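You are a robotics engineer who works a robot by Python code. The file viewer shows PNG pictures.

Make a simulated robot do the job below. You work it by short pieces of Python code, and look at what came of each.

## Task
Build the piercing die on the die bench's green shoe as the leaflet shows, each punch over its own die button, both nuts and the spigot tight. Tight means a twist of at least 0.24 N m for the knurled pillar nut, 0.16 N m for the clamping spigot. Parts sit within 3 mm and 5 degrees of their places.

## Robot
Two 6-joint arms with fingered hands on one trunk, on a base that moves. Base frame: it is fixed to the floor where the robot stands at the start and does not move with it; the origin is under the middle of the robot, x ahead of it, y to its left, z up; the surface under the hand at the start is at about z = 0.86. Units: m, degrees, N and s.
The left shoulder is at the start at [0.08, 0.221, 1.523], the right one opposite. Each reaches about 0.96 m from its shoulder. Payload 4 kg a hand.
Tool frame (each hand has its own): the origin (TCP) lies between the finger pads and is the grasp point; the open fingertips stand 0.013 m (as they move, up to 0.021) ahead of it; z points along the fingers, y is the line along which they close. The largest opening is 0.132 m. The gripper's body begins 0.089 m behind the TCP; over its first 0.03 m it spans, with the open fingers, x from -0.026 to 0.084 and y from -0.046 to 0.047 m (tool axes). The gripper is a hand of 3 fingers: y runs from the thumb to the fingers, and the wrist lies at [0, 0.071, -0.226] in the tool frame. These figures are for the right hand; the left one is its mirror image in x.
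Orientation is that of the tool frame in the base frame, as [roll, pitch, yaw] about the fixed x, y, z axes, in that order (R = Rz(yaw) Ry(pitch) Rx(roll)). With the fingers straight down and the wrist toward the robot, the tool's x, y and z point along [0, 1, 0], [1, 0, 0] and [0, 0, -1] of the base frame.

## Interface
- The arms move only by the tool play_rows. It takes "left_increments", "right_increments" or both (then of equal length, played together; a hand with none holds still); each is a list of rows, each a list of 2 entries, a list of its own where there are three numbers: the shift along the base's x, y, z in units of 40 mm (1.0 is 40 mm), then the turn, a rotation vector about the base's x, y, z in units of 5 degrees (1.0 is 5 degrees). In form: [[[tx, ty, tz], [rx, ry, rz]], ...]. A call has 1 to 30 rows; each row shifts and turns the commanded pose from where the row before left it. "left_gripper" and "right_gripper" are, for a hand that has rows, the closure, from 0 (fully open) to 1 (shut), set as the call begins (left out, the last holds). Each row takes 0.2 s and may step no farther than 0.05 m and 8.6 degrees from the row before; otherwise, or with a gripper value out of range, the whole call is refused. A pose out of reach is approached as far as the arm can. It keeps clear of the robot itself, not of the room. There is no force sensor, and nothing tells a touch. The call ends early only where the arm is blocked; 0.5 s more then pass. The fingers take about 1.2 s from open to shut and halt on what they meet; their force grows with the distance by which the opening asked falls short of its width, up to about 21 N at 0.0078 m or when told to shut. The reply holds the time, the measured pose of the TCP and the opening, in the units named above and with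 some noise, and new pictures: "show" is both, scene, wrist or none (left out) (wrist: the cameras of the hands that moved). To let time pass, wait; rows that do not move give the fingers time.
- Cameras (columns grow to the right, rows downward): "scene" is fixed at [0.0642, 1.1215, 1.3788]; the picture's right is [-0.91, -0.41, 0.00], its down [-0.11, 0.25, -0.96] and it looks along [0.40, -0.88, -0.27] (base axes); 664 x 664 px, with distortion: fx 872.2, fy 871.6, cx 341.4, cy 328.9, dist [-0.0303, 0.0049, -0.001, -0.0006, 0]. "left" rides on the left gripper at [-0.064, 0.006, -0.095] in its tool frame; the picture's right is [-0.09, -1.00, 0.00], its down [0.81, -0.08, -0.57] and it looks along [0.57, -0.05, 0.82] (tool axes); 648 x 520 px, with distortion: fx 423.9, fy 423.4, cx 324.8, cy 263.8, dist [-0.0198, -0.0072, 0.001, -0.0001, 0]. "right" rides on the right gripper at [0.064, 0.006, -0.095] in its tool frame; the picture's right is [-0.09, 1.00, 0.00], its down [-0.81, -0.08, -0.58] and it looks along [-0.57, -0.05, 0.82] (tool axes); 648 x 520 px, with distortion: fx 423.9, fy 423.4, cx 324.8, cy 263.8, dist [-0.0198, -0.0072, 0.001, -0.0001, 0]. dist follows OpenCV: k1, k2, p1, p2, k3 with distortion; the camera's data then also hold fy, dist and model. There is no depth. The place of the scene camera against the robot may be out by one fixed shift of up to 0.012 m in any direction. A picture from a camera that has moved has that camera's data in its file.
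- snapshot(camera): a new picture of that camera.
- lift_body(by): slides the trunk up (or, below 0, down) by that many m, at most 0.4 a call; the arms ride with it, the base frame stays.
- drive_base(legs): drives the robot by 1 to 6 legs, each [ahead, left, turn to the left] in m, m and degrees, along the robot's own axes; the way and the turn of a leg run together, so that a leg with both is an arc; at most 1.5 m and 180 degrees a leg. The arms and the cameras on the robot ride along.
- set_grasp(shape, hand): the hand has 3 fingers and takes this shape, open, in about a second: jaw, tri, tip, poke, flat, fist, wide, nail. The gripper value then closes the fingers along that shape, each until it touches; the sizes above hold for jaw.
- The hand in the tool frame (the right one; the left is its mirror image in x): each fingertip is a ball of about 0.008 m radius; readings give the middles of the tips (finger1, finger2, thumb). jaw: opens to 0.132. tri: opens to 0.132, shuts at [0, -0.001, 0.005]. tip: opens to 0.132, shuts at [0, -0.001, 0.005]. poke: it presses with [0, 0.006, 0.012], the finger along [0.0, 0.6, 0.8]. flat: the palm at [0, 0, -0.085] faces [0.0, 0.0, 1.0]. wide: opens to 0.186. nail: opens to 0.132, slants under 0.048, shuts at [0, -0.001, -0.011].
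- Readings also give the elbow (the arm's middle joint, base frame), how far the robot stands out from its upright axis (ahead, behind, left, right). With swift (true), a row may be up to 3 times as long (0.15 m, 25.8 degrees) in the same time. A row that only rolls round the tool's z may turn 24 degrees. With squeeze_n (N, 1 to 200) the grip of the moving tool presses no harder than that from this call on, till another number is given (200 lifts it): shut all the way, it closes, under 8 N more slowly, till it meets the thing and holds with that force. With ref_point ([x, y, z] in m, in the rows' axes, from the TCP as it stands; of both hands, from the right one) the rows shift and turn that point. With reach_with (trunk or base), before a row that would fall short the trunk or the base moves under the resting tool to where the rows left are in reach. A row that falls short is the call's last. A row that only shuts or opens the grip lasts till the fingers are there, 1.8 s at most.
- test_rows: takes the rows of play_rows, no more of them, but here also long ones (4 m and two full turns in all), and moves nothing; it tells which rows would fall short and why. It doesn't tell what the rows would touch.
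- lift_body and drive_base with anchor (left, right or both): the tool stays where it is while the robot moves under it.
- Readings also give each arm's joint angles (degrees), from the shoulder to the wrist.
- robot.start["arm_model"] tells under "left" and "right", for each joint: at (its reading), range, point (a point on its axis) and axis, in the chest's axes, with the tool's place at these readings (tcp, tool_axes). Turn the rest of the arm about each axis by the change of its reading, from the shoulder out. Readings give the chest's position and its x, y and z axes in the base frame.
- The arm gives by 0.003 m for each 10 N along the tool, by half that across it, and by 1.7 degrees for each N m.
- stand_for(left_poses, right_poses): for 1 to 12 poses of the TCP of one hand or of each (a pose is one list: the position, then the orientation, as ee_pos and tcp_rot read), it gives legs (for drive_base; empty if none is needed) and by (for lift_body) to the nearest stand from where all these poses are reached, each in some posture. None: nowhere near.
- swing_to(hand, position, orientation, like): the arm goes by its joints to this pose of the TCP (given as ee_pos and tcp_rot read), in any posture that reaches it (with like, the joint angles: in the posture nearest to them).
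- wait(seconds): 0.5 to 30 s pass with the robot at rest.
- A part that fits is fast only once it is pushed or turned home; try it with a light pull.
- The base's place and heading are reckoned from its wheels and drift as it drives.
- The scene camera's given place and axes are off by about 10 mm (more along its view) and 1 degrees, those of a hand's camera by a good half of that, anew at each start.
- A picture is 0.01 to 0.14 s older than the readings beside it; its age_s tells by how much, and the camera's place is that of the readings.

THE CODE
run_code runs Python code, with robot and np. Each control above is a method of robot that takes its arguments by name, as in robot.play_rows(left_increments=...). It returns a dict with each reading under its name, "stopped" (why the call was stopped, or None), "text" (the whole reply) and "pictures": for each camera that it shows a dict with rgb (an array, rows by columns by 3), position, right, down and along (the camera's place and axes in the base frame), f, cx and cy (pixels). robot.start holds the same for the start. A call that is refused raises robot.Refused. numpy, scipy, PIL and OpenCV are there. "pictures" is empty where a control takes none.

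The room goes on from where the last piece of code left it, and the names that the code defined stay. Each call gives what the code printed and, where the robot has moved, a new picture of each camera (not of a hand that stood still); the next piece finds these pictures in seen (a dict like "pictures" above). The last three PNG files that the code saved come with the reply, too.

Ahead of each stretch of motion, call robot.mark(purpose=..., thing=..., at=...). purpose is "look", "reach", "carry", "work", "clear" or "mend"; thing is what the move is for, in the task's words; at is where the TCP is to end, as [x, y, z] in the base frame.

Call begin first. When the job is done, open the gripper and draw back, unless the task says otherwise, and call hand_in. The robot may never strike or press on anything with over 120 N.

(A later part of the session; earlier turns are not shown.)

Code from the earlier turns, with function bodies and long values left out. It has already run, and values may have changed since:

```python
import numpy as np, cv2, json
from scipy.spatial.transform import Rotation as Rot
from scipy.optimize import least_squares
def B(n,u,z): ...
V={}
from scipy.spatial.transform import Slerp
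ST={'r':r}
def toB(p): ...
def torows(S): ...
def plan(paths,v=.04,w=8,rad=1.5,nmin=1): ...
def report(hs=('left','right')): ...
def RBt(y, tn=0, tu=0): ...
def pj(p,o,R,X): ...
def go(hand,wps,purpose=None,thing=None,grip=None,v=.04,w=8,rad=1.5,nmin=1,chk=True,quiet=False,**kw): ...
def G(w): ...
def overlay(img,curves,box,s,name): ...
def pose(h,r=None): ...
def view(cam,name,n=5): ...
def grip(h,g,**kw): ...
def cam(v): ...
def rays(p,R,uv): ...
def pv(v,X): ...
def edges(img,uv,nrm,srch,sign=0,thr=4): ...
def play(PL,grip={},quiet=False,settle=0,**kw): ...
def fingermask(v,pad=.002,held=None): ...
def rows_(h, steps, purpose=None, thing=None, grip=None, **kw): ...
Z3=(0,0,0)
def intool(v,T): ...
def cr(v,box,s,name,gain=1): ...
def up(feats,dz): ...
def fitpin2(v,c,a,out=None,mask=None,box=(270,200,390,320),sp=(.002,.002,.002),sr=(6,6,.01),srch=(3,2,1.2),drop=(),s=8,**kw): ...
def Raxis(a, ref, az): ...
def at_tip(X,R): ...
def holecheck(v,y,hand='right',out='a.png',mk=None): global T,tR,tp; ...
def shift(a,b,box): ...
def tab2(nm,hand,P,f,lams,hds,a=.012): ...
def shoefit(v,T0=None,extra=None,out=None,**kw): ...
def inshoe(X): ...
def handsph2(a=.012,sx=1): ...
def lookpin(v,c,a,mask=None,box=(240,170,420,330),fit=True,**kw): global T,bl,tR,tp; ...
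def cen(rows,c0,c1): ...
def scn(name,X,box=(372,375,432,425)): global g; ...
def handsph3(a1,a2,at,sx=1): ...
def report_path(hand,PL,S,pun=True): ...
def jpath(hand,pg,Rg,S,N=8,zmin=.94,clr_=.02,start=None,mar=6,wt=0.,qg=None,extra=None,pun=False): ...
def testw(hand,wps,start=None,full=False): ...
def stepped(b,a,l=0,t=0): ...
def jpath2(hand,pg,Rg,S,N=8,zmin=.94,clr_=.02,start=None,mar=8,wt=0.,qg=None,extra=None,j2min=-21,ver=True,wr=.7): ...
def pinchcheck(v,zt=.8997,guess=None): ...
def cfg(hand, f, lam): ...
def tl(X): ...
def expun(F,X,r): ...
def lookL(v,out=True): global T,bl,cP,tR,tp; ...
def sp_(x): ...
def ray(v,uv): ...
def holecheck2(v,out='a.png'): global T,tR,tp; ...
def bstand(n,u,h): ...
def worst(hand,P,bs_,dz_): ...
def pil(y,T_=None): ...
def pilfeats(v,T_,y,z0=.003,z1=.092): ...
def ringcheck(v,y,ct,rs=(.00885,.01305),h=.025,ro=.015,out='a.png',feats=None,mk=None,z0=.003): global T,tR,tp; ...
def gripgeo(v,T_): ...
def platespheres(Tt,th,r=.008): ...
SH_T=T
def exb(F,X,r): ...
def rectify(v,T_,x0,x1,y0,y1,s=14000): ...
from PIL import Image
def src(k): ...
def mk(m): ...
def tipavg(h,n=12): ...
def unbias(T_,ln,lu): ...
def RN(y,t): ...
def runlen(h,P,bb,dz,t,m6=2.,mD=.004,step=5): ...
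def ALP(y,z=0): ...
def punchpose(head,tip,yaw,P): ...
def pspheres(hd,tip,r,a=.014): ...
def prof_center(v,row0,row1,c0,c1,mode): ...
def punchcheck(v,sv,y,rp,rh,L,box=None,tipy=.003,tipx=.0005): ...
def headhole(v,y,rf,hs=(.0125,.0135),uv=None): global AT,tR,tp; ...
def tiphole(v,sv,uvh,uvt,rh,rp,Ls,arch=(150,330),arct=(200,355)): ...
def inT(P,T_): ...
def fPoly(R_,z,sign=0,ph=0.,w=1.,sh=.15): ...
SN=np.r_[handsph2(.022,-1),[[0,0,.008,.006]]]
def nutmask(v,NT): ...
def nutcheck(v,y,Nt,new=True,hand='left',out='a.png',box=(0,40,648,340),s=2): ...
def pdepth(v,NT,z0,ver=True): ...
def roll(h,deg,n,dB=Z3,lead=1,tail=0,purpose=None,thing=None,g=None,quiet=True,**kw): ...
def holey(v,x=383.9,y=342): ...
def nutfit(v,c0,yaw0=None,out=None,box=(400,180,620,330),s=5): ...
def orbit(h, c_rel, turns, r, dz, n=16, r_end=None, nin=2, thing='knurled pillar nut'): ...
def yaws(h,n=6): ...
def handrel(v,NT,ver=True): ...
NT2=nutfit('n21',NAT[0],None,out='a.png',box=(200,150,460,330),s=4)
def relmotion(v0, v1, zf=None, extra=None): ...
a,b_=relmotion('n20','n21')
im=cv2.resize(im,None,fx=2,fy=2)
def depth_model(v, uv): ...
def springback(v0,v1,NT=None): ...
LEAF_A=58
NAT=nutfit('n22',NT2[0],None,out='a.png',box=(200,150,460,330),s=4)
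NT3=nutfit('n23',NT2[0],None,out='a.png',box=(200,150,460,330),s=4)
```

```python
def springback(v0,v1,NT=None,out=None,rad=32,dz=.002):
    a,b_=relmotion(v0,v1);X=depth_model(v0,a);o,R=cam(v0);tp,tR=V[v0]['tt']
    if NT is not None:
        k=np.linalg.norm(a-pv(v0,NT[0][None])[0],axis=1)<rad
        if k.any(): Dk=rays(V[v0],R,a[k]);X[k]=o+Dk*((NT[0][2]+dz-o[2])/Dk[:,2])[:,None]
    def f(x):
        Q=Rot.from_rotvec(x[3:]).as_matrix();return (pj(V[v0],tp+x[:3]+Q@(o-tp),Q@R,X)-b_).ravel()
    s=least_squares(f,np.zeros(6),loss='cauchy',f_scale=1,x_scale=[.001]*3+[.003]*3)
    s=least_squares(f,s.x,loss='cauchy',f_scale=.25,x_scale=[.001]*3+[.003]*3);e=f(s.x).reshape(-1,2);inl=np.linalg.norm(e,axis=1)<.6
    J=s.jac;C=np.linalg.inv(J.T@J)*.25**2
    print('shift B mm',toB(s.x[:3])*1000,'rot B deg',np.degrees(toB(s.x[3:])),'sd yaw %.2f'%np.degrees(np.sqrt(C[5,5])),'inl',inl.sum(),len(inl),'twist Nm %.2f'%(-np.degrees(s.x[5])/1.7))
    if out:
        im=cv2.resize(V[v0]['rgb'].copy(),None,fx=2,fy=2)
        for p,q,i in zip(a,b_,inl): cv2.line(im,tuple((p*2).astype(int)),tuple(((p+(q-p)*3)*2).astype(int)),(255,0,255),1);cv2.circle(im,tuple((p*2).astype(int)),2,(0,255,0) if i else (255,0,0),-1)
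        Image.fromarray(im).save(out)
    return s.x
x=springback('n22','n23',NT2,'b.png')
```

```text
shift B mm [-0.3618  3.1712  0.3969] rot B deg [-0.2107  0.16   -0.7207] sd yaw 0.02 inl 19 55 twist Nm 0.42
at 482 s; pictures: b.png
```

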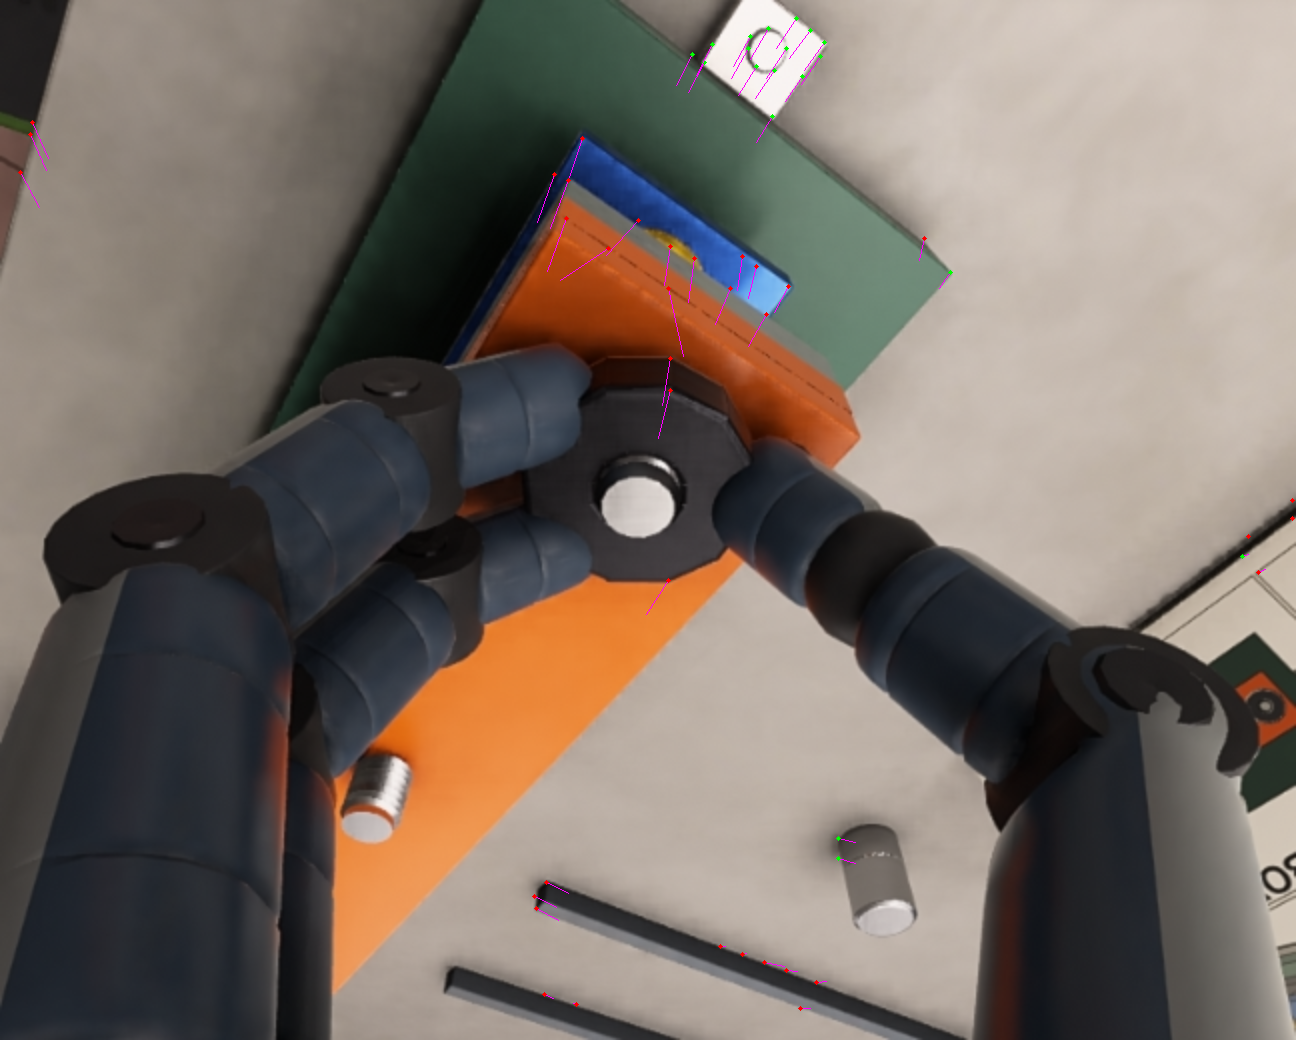

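```python
def cast(v,uv,extra=()):
    o,R=cam(v);D=rays(V[v],R,uv);t=np.full(len(D),np.inf)
    ol=SH_T[1].T@(o-SH_T[0]-B(.0012,0,0));Dl=D@SH_T[1]
    boxes=[(-.028,.028,-.115,.115,.0713,.1013),(-.028,.028,-.115,.115,.023,.031),(-.060,.070,-.135,.135,-.0248,0),(-.006,.006,-.006,.006,.1,.115),(-.014,.014,.081,.109,.105,.1165)]+list(extra)
    for b in boxes:
        lo=np.array(b[0::2]);hi=np.array(b[1::2]);t1=(lo-ol)/Dl;t2=(hi-ol)/Dl;tn=np.minimum(t1,t2).max(1);tf=np.maximum(t1,t2).min(1);t=np.where((tn<tf)&(tn>0),np.minimum(t,tn),t)
    tt=(.862-o[2])/D[:,2];X=toB(o+D*tt[:,None]);nrm=B(-np.sin(np.radians(58)),0,np.cos(np.radians(58)));tl=((B(.724,0,.8597)-o)@nrm)/(D@nrm);Y=toB(o+D*tl[:,None])
    tt=np.where((X[:,0]>.724)&(Y[:,1]>-.016)&(Y[:,1]<.405),tl,tt);tt=np.where((X[:,0]<.345)|(X[:,0]>1.0)&(tt!=tl),np.nan,tt)
    return np.where(np.isfinite(t),t,tt),D,o
def springback2(v0,v1,x0=None,out=None,extra=(),mk=None):
    g=V[v0]['rgb'].astype(np.float32).mean(2);g=cv2.GaussianBlur(g,(0,0),.8);gx=cv2.Sobel(g,cv2.CV_32F,1,0)/8;gy=cv2.Sobel(g,cv2.CV_32F,0,1)/8
    Ec=cv2.Canny(g.astype(np.uint8),25,50);m=cv2.dilate(fingermask(v0,.004)|fingermask(v1,.004),np.ones((13,13),np.uint8));m[:12]=1;m[-12:]=1;m[:,:12]=1;m[:,-12:]=1
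    if mk: mk(m)
    ys,xs=np.nonzero((Ec>0)&(m==0));k=np.random.RandomState(0).permutation(len(xs))[:1500];xs,ys=xs[k],ys[k];nr=np.c_[gx[ys,xs],gy[ys,xs]];nr/=np.linalg.norm(nr,axis=1,keepdims=True)
    uv,ok=edges(V[v0]['rgb'],np.c_[xs,ys].astype(float),nr,1.5,1,4);uv,nr=uv[ok],nr[ok]
    ts=np.array([cast(v0,uv+nr*s,extra)[0] for s in(-4,0,4)]);t=np.nanmin(np.where(np.isnan(ts),np.inf,ts),0);_,D,o=cast(v0,uv,extra);ok=np.isfinite(t);X=(o+D*t[:,None])[ok];uv,nr=uv[ok],nr[ok]
    R=cam(v0)[1];tp,tR=V[v0]['tt']
    def P(x): Q=Rot.from_rotvec(x[3:]).as_matrix();return pj(V[v0],tp+x[:3]+Q@(o-tp),Q@R,X)
    x=np.zeros(6) if x0 is None else x0.copy()
    for s in ((10,6,3,2,1.5,1.5) if x0 is None else (4,3,2,1.5,1.5)):
        E,ok=edges(V[v1]['rgb'],P(x),nr,s,1,3);f=lambda x:((P(x)-E)*nr).sum(1)[ok]
        sol=least_squares(f,x,loss='cauchy',f_scale=max(.2,s/8),x_scale=[.001]*3+[.003]*3);x=sol.x
    e=((P(x)-E)*nr).sum(1);inl=ok&(abs(e)<.4)
    print(v0,v1,'shift B mm',(toB(x[:3])*1000).round(2),'rot',np.degrees(toB(x[3:])).round(3),'inl',inl.sum(),len(inl),'twist Nm %.2f'%(-np.degrees(x[5])/1.7))
    if out: overlay(V[v0]['rgb'],[(uv[inl],(0,255,0)),(uv[~inl],(255,0,0))],(0,0,648,520),1.8,out)
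    return x
springback2('n20','n21');springback2('n22','n23',x,'b.png');springback2('n22','n23');springback2('n23','n22')
```

```text
n20 n21 shift B mm [-2.7   1.06  0.2 ] rot [ 0.051  0.133 -0.444] inl 1151 1474 twist Nm 0.26
n22 n23 shift B mm [-0.65  2.48  0.25] rot [ 0.044  0.059 -0.744] inl 1053 1429 twist Nm 0.44
n22 n23 shift B mm [-0.65  2.48  0.25] rot [ 0.044  0.059 -0.744] inl 1053 1429 twist Nm 0.44
n23 n22 shift B mm [ 0.71 -2.35 -0.24] rot [-0.056 -0.036  0.718] inl 1024 1438 twist Nm -0.42
at 482 s; pictures: b.png
```

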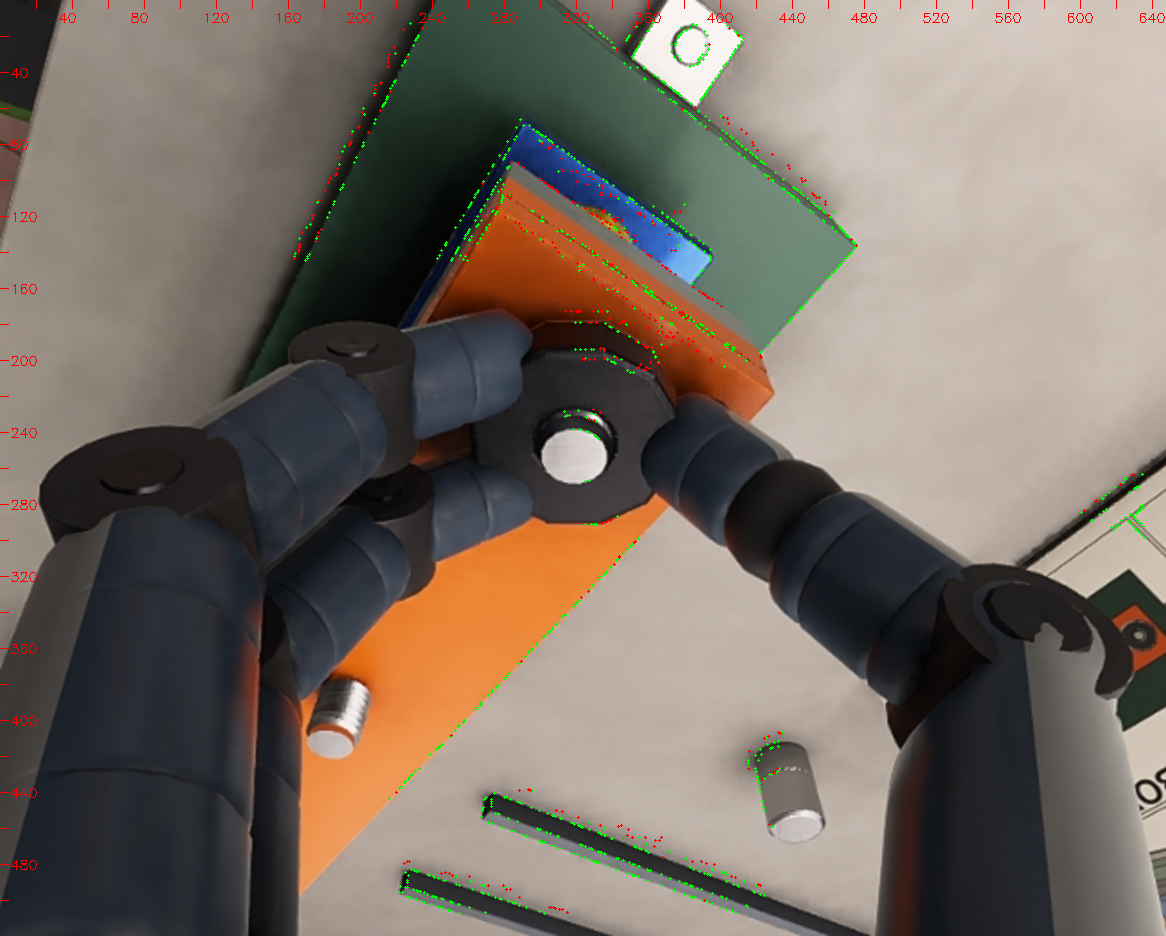

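```python
p0,R0_=pose('left');Rg=RBt(343);NB0=B(.5944,.3347,.8795);pg=NB0-Rg@np.array([0,.0018,.0225])
sl=Slerp([0,1],Rot.from_matrix([R0_,Rg]))
W2=[(p0+B(0,0,.03),R0_),(B(.53,.19,1.035),sl(.4).as_matrix()),(B(.585,.315,.96),sl(.9).as_matrix()),(pg+B(0,0,.02),Rg),(pg,Rg)]
PL=plan({'left':W2},.04,8,1.2);report_path('left',PL,handsph2(.03,-1),False)
go('left',W2,'reach','knurled pillar nut',v=.04,w=8,rad=1.2,grip=G(.041))
view('left','m1',4);NBT=nutfit('m1',NB0,13,out='a.png',box=(200,110,460,320),s=4)
view('scene','S121',8);cr('S121',(355,305,485,395),9,'b.png',1.3)
```

```text
left 11 margins [34, 33, 33, 32, 32, 33, 35, 38, 40, 44, 48, 48] end [  -2.   29.    0.   50.  -39.  -65. -104.]
pil [13, 15, 10, 23, 49, 74, 100, 127, 157, 181, 181, 175]
zmin [0.989, 1.006, 1.015, 1.02, 1.017, 1.006, 0.99, 0.972, 0.951, 0.926, 0.901, 0.888]
max joint step [ 4.  4.  0. 10.  2.  4.  6.] j6 [-77. -80. -81. -83. -83. -82. -80. -77. -75. -71. -67. -65.]
left B [0.5955 0.3373 0.9005] byaw 342.73 z [ 0.0028  0.0013 -1.    ] w 0.0421 [-2.0, 29.3, 0.0, 48.9, -39.7, -63.5, -103.3]
t 484.8 stopped None base [-0.0115, -0.0525, -1.0] chest z 1.5427
  err mm [ 0.6226  0.8967 -1.5412] deg [ 0.0399 -0.1735 -0.2677]
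m1 nut B [595.1 333.1 880.3] yaw 12.7 tool [ 0.8  4.2 20.2] score 67
at 485 s; pictures: scene, left, a.png, b.png
```

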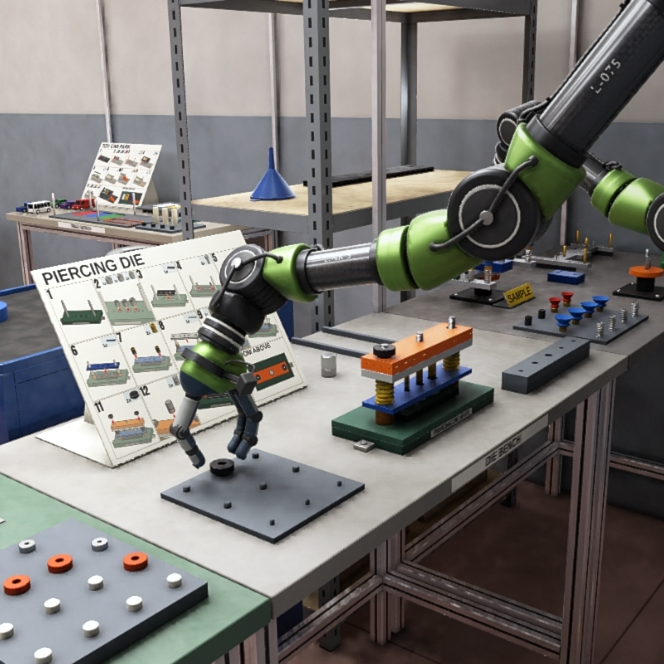

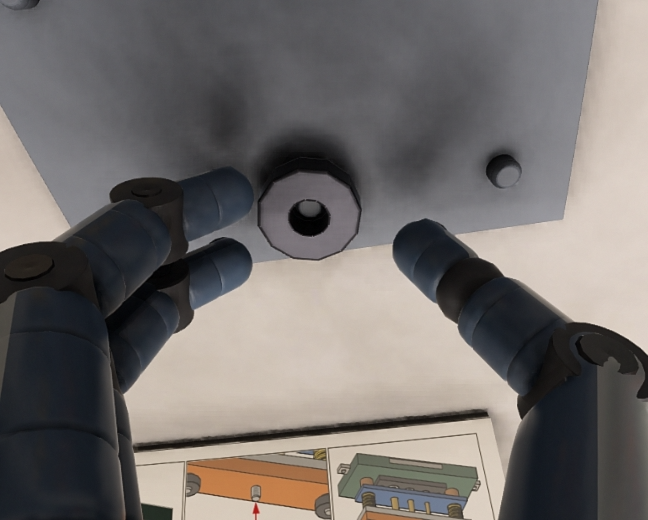

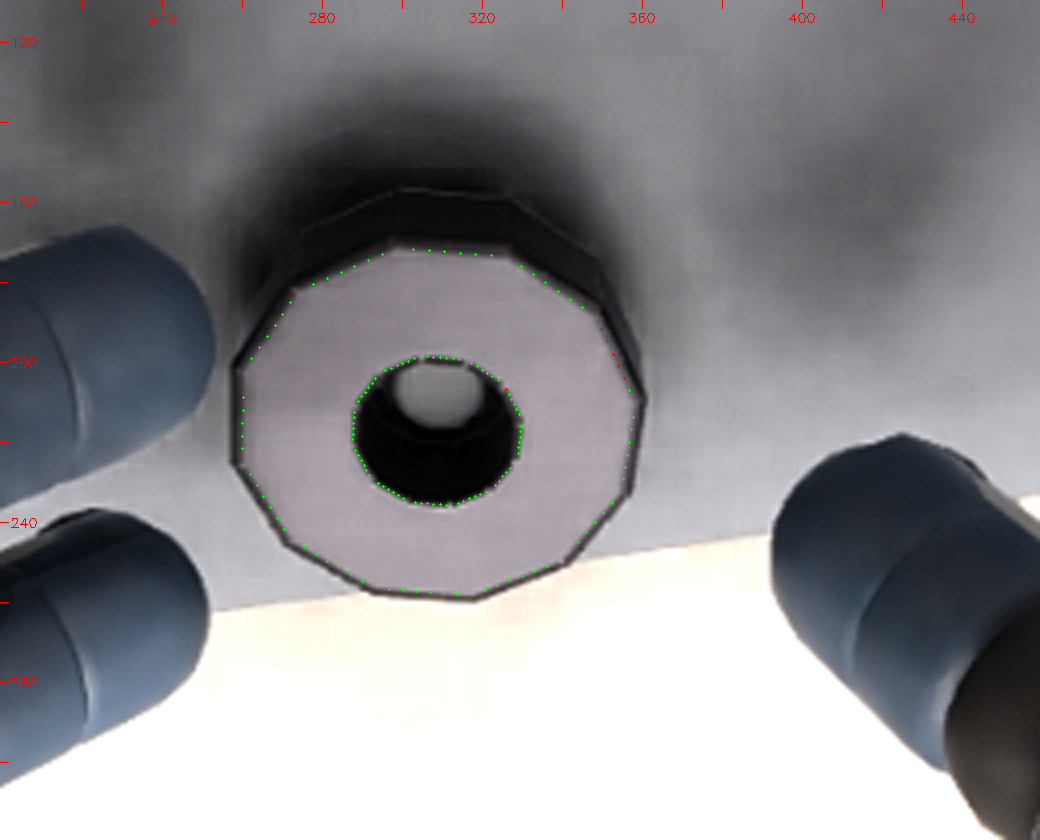

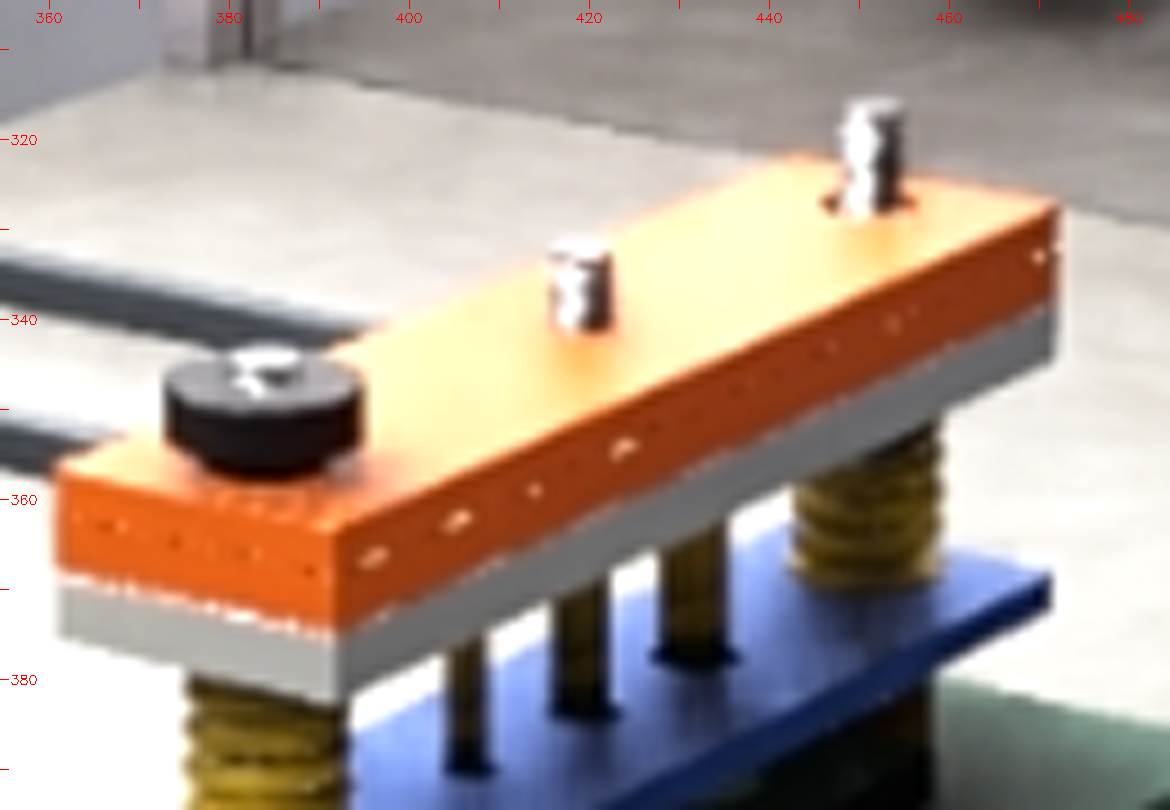

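```python
tp,tR=V['m1']['tt'];d=toB(tR@(intool('m1',NBT)[0]-np.array([0,.001,.0016])));print(d*1000)
st=[(d*[k,k,j],Z3) for k,j in ((.5,.2),(.4,.33),(.1,.27),(0,.14),(0,.06))]+[(Z3,Z3)]
rows_('left',st,'reach','knurled pillar nut')
view('left','m2',3);NBT=nutfit('m2',NBT[0],13);Nt=intool('m2',NBT)
if abs(Nt[0][0])<.002 and abs(Nt[0][1]-.001)<.0022 and Nt[0][2]<.0036:
    grip('left',1,squeeze_n=8)
    view('left','m3',4);NBT=nutfit('m3',NBT[0],12,out='a.png',box=(200,130,460,340),s=4);Nt=intool('m3',NBT);gripgeo('m3',NBT)
```

```text
[ -0.135   -3.2974 -18.6043]
cmd [ -0.135   -3.2974 -18.6043] moved [ -1.166   -3.4439 -17.7   ] now [593.7611 333.5354 882.1   ] w 0.042 t 486.1 None
m2 nut B [595.2 332.4 879.9] yaw 12.8 tool [0.4 0.9 1.9] score 66
w 0.0274 [[-0.0127, 0.0222, 0.0052], [0.0115, 0.0201, 0.0057], [-0.0003, -0.0214, 0.0024]] None 487.4
m3 nut B [595.  332.9 879.9] yaw 13.2 tool [-0.2  0.8  1.4] score 60
ball 0 [-12.   22.    5.6] r 8.0
ball 1 [12.  20.2  6.2] r 8.0
ball 2 [  0.  -22.    4.9] r 9.0
m3 balls in plate frame [[-20.9, -12.4, -4.3], [0.7, -22.9, -4.8], [11.7, 19.6, -3.4]]
at 487 s; pictures: scene, left, a.png
```

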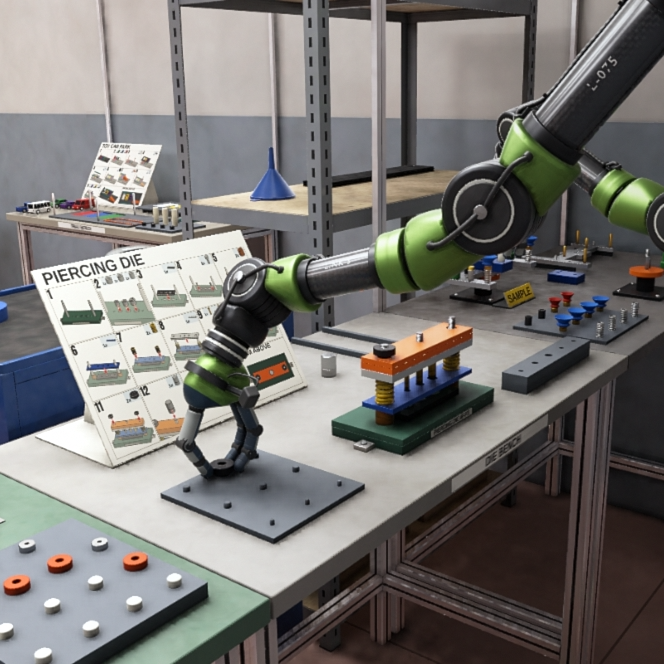

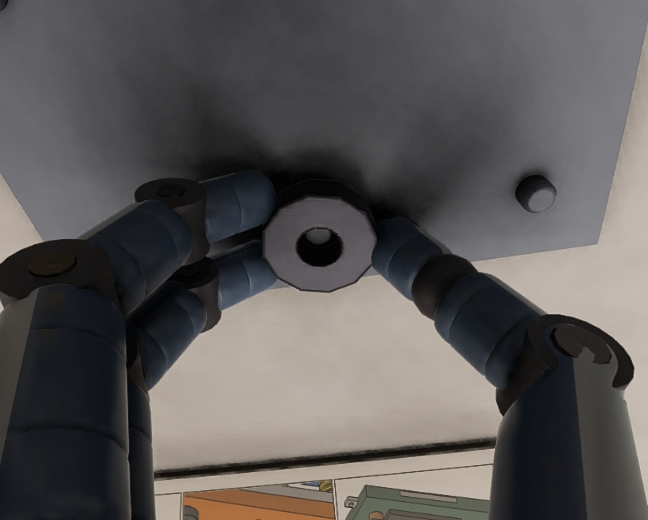

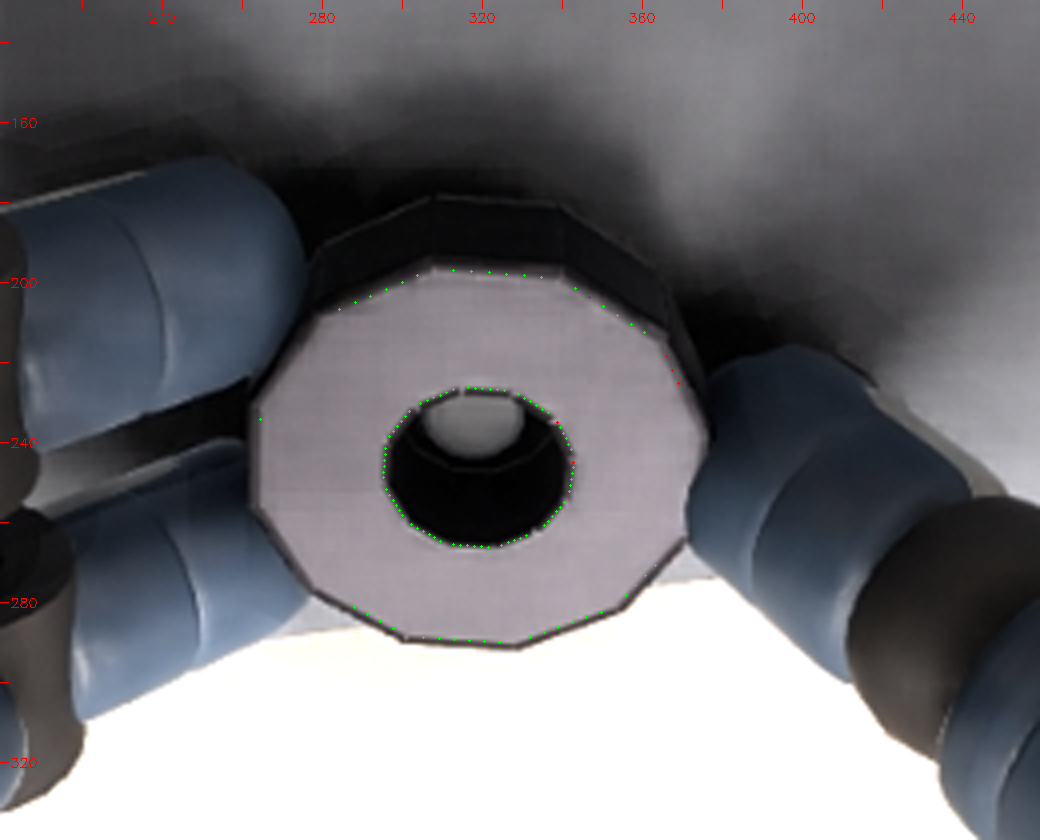

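```python
p0,R0_=pose('left');Rg=RBt(338);pg=pil(-.095,SH_T)+B(.0003,-.0005,.0155+.0045)-Rg@Nt[0]
sl=Slerp([0,1],Rot.from_matrix([R0_,Rg]))
W2=[(p0+B(0,0,.028),R0_),(B(.578,.27,1.0),sl(.25).as_matrix()),(B(.535,.12,1.055),sl(.6).as_matrix()),(pg+B(.006,.035,.024),Rg),(pg+B(0,.001,.008),Rg),(pg,Rg)]
PL=plan({'left':W2},.036,6,1.2);report_path('left',PL,SN,False)
print(robot.test_rows(left_increments=torows(PL['left']))['text']);print(toB(np.array(ST['r']['right_elbow'])),toB(np.array(ST['r']['left_elbow'])))
print([round(float(toB(p)[2]),3) for p,R in PL['left'][:4]])
```

```text
left 17 margins [42, 47, 45, 39, 34, 29, 25, 21, 18, 14, 11, 9, 7, 5, 4, 3, 4, 5] end [ -51.   26.    0.   76.  -41. -110.  -85.]
pil [161, 169, 174, 166, 146, 125, 102, 77, 57, 40, 37, 46, 51, 71, 44, 26, 16, 7]
zmin [0.867, 0.883, 0.91, 0.939, 0.966, 0.987, 1.002, 1.013, 1.025, 1.034, 1.039, 1.04, 1.039, 1.038, 1.037, 1.031, 1.022, 1.013]
max joint step [4. 3. 0. 9. 2. 6. 4.] j6 [ -61.  -64.  -70.  -76.  -81.  -86.  -90.  -94.  -97. -101. -104. -106. -108. -110. -111. -112. -111. -110.]
every row is in reach
left fingertips at the last pose, as now bent (base frame): [[0.425, -0.214, 1.023], [0.446, -0.226, 1.023], [0.459, -0.186, 1.025]]
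[ 0.1655 -0.2635  1.1668] [0.2582 0.2162 1.2354]
[0.881, 0.897, 0.924, 0.953]
at 487 s; pictures: scene
```

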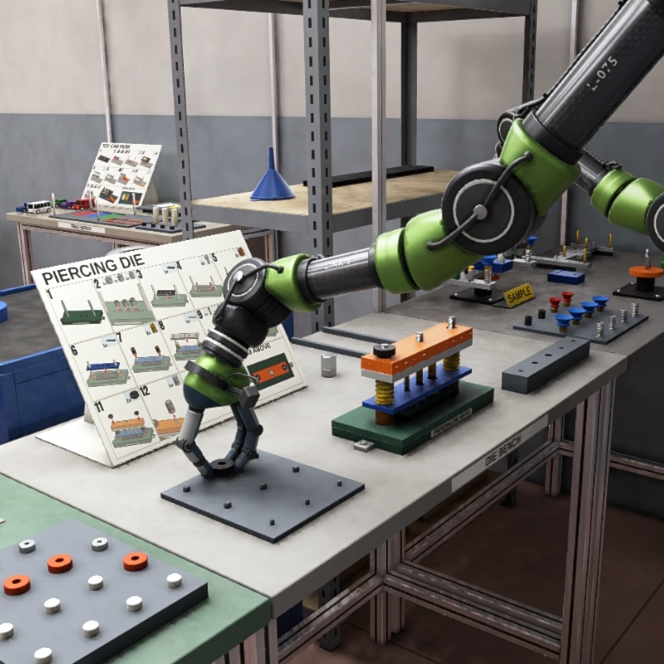

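```python
P0=PL['left'];PL={'left':[P0[0],(P0[0][0]+B(0,0,.003),P0[0][1]),(P0[0][0]+B(0,0,.010),P0[0][1]),(P0[1][0]+B(0,0,.006),P0[1][1]),(P0[2][0]*.6+P0[3][0]*.4+B(0,0,-.008),P0[2][1])]+P0[3:]}
print([round(float(toB(p)[2]),3) for p,R in PL['left'][:8]])
robot.mark(purpose='carry',thing='knurled pillar nut',at=[float(x) for x in pg])
play(PL,{'left':1},squeeze_n=12)
NBT,Nt,O,d=nutcheck('m4',-.095,Nt,box=(0,0,648,520),s=1.8)
view('scene','S122',8);cr('S122',(425,285,475,335),18,'b.png',1.4)
```

```text
[0.881, 0.884, 0.891, 0.903, 0.928, 0.953, 0.98, 1.001]
left B [ 0.4843 -0.0989  1.0276] byaw 337.86 z [-0.0029  0.0074 -1.    ] w 0.0262 [-50.9, 26.1, 0.0, 75.3, -41.1, -109.8, -84.6]
t 491.8 stopped None base [-0.0115, -0.0526, -1.0] chest z 1.5433
  err mm [ 1.1685 -0.8381  0.5467] deg [ 0.4515  0.0673 -0.1368]
in tool [-0.3997  1.1692  0.8995] normal tool [0.6377 0.8494] lean B [ 0.4357 -1.4525] B [ 483.5331  -99.8604 1026.6838] yaw 8.10
m4 shift mm [-0.3653 -0.169   1.5567] rot deg [0.0444 0.0043 0.0851]
    [('c[  0. -95.   0.]', 5, 13, -0.29), ('l[-28.   0.   0.]', 25, 25, 0.07), ('l[28.  0.  0.]', 15, 15, 0.02), ('c[ 0.  0. 14.]', 32, 32, -0.14)]
plate [487.4289  -2.4558 987.3567] -1.96 NUT top rel. hole [-0.5567 -2.4505 39.4025]
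at 492 s; pictures: scene, left, a.png, b.png
```

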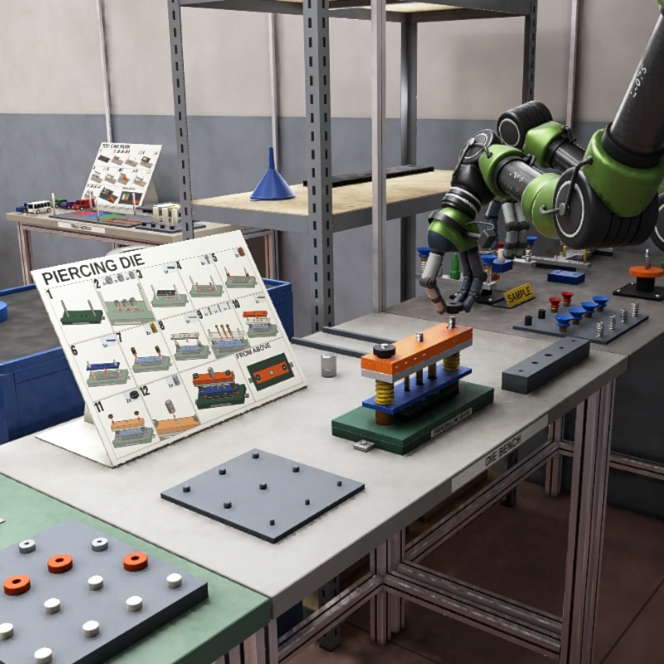

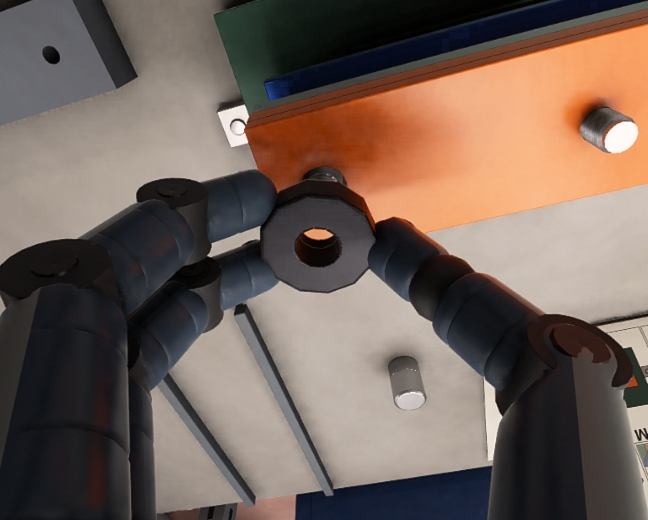

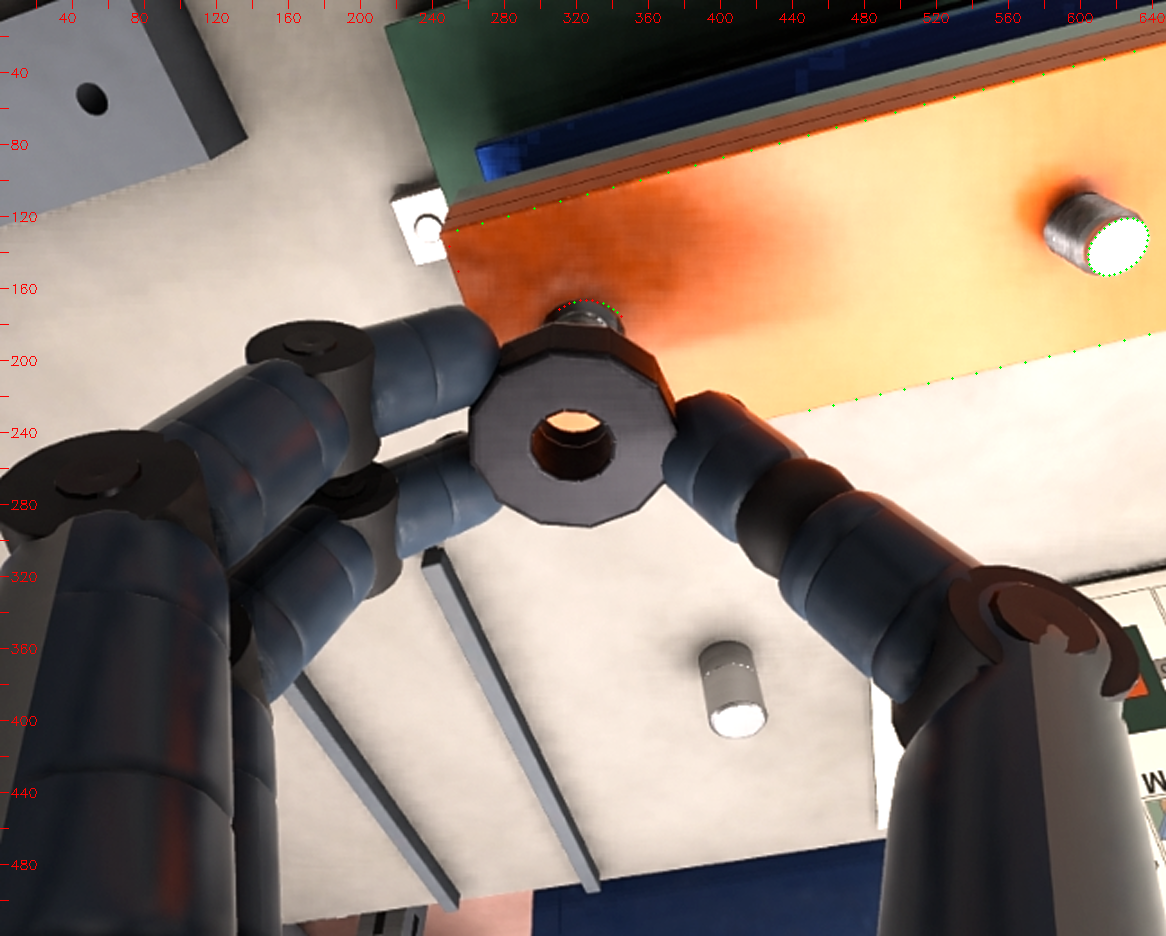

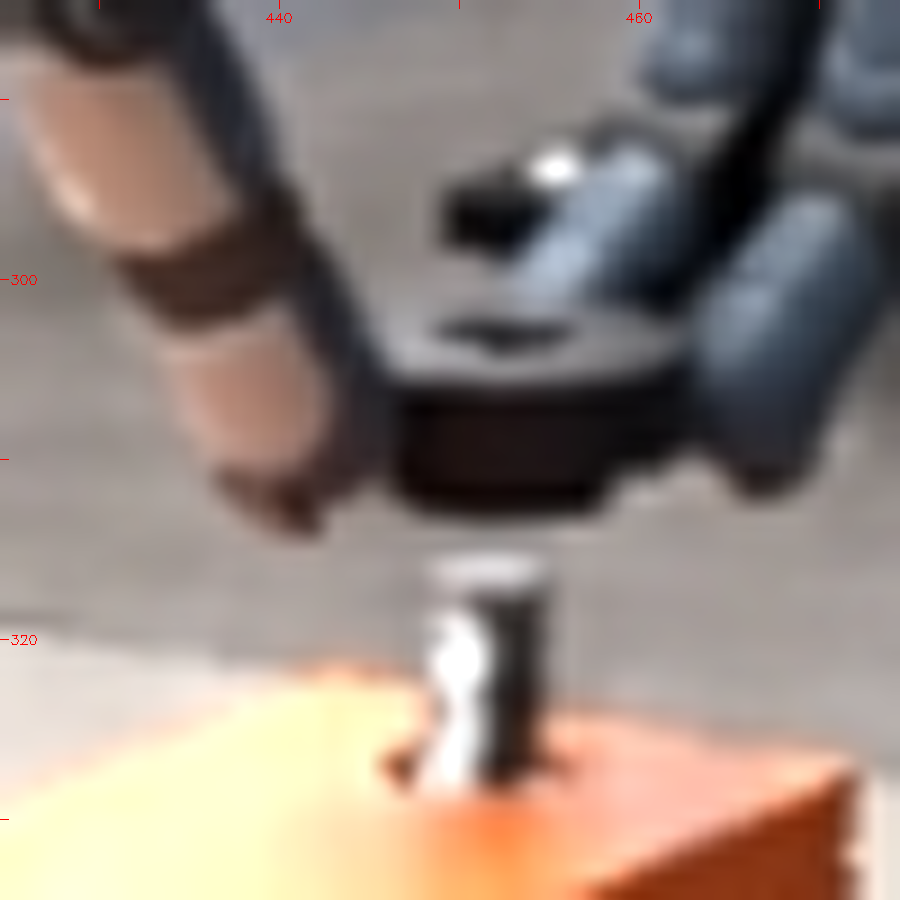

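```python
rows_('left',[([.0001,.0011,-.0012],[-.4,0,0]),([0,.0005,-.002],[-.2,0,0]),([0,0,-.0012],Z3),(Z3,Z3)],'carry','knurled pillar nut')
NBT,Nt,O,d=nutcheck('m5',-.095,Nt,box=(200,100,460,310),s=4)
view('scene','S123',8);cr('S123',(425,285,475,335),18,'b.png',1.4)
```

```text
cmd [ 0.1  1.6 -4.4] moved [-1.4847  2.0213 -3.5   ] now [ 481.8679  -97.4649 1023.1   ] w 0.0262 t 492.8 None
in tool [-0.419   1.1717  0.8363] normal tool [0.7883 0.9016] lean B [ 0.5987 -0.7719] B [ 482.6234  -97.9489 1022.7684] yaw 8.08
m5 shift mm [-0.2633  0.4724  1.0615] rot deg [0.0439 0.0211 0.1148]
    [('l[-28.   0.   0.]', 24, 25, -0.0), ('l[28.  0.  0.]', 13, 13, 0.05), ('c[ 0.  0. 14.]', 32, 32, -0.12)]
plate [487.5537  -1.8185 986.8615] -1.94 NUT top rel. hole [-1.6945 -1.2145 35.98  ]
at 493 s; pictures: scene, left, a.png, b.png
```

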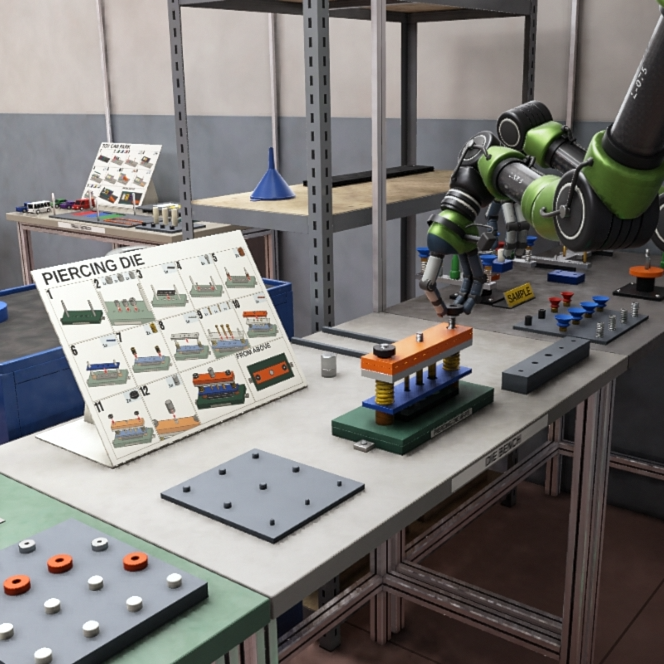

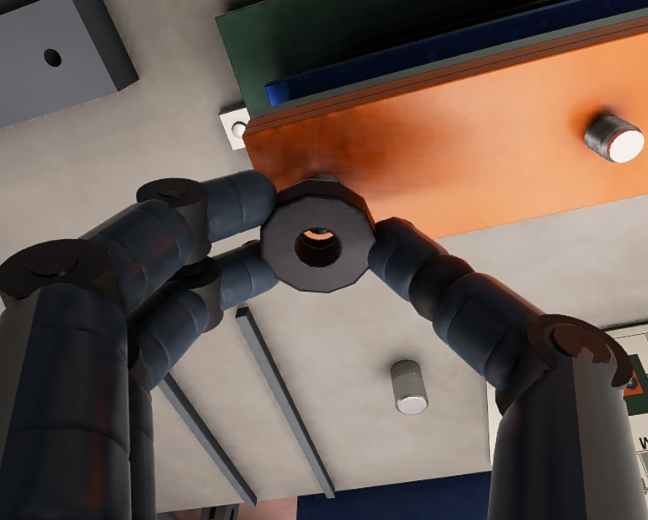

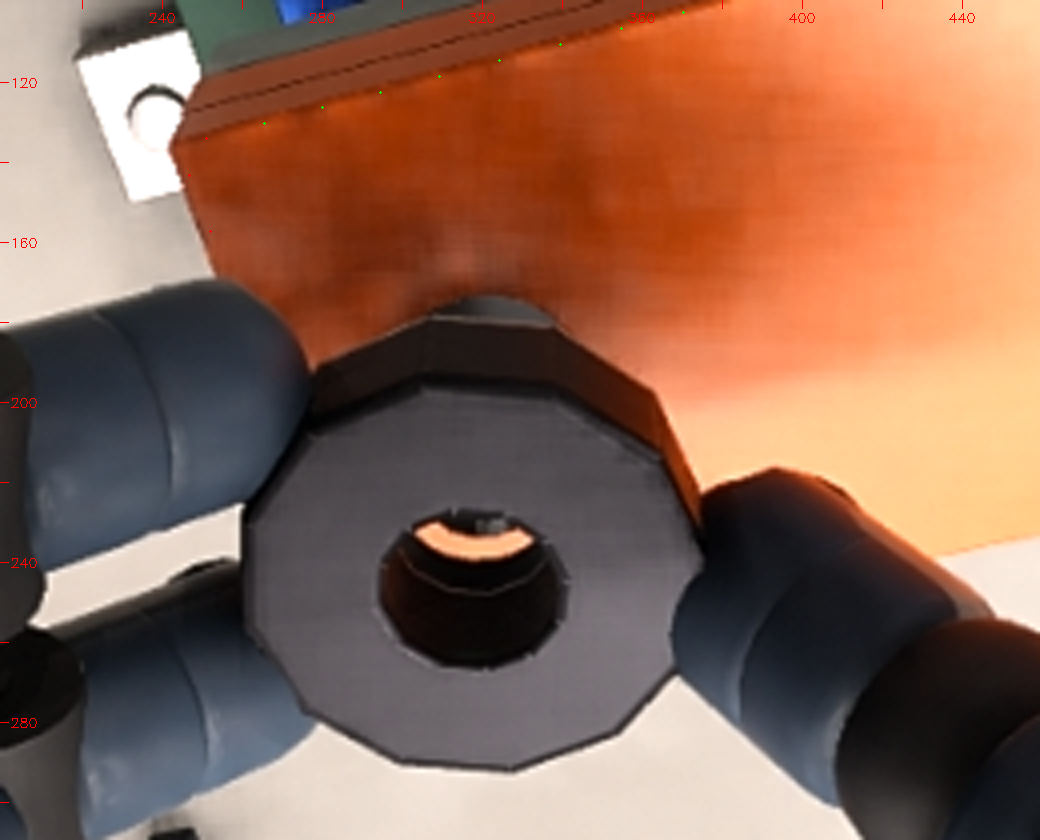

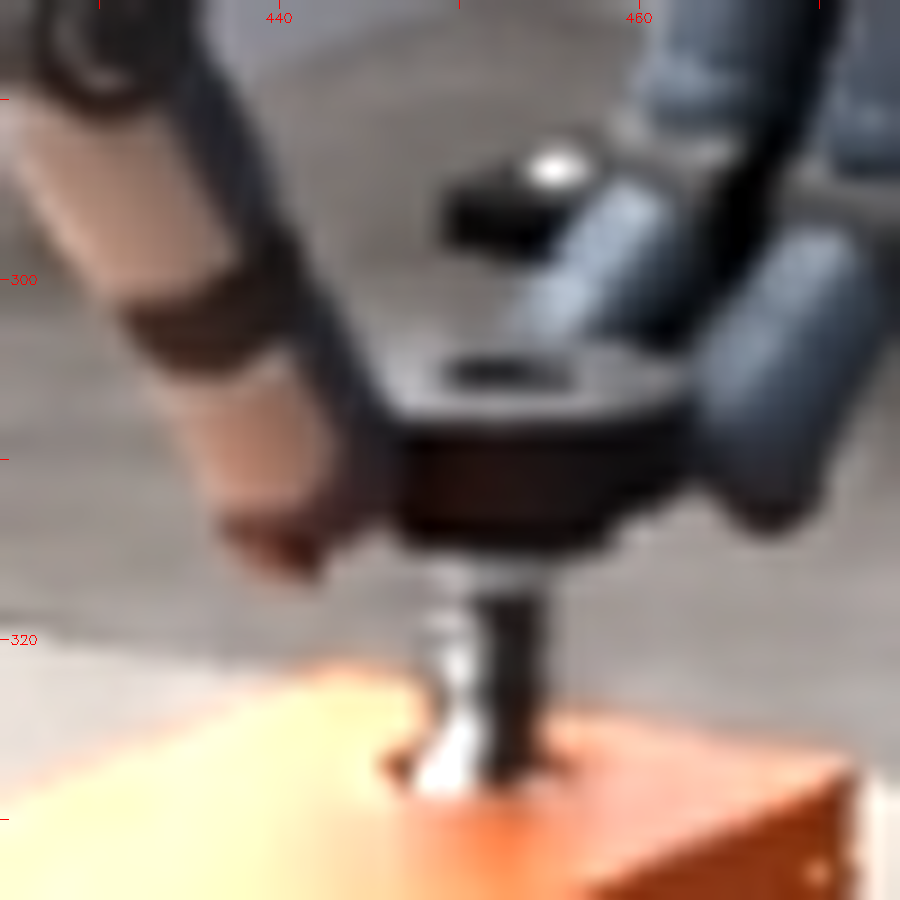

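```python
rows_('left',[([.0012,.0005,-.0008],Z3),([.0005,.0002,-.0012],Z3),([0,0,-.0005],Z3),(Z3,Z3)],'carry','knurled pillar nut')
NBT,Nt,O,d=nutcheck('m6',-.095,Nt,box=(200,100,460,310),s=4)
view('scene','S124',8);cr('S124',(425,285,475,335),18,'b.png',1.4)
```

```text
cmd [ 1.7  0.7 -2.5] moved [ 0.5186  0.4255 -1.9   ] now [ 482.3866  -97.0395 1021.2   ] w 0.026 t 493.7 None
in tool [-0.4106  0.8075  0.9236] normal tool [0.5637 0.494 ] lean B [ 0.625  -0.3543] B [ 484.1324  -97.6447 1020.2779] yaw 8.44
m6 shift mm [0.1698 0.4807 0.7665] rot deg [0.064  0.0463 0.2002]
    [('l[-28.   0.   0.]', 24, 25, 0.04), ('l[28.  0.  0.]', 13, 13, 0.0), ('c[ 0.  0. 14.]', 25, 25, -0.13)]
plate [487.9869  -1.8257 986.5665] -1.85 NUT top rel. hole [-0.7867 -0.8558 33.8179]
at 494 s; pictures: scene, a.png, b.png
```

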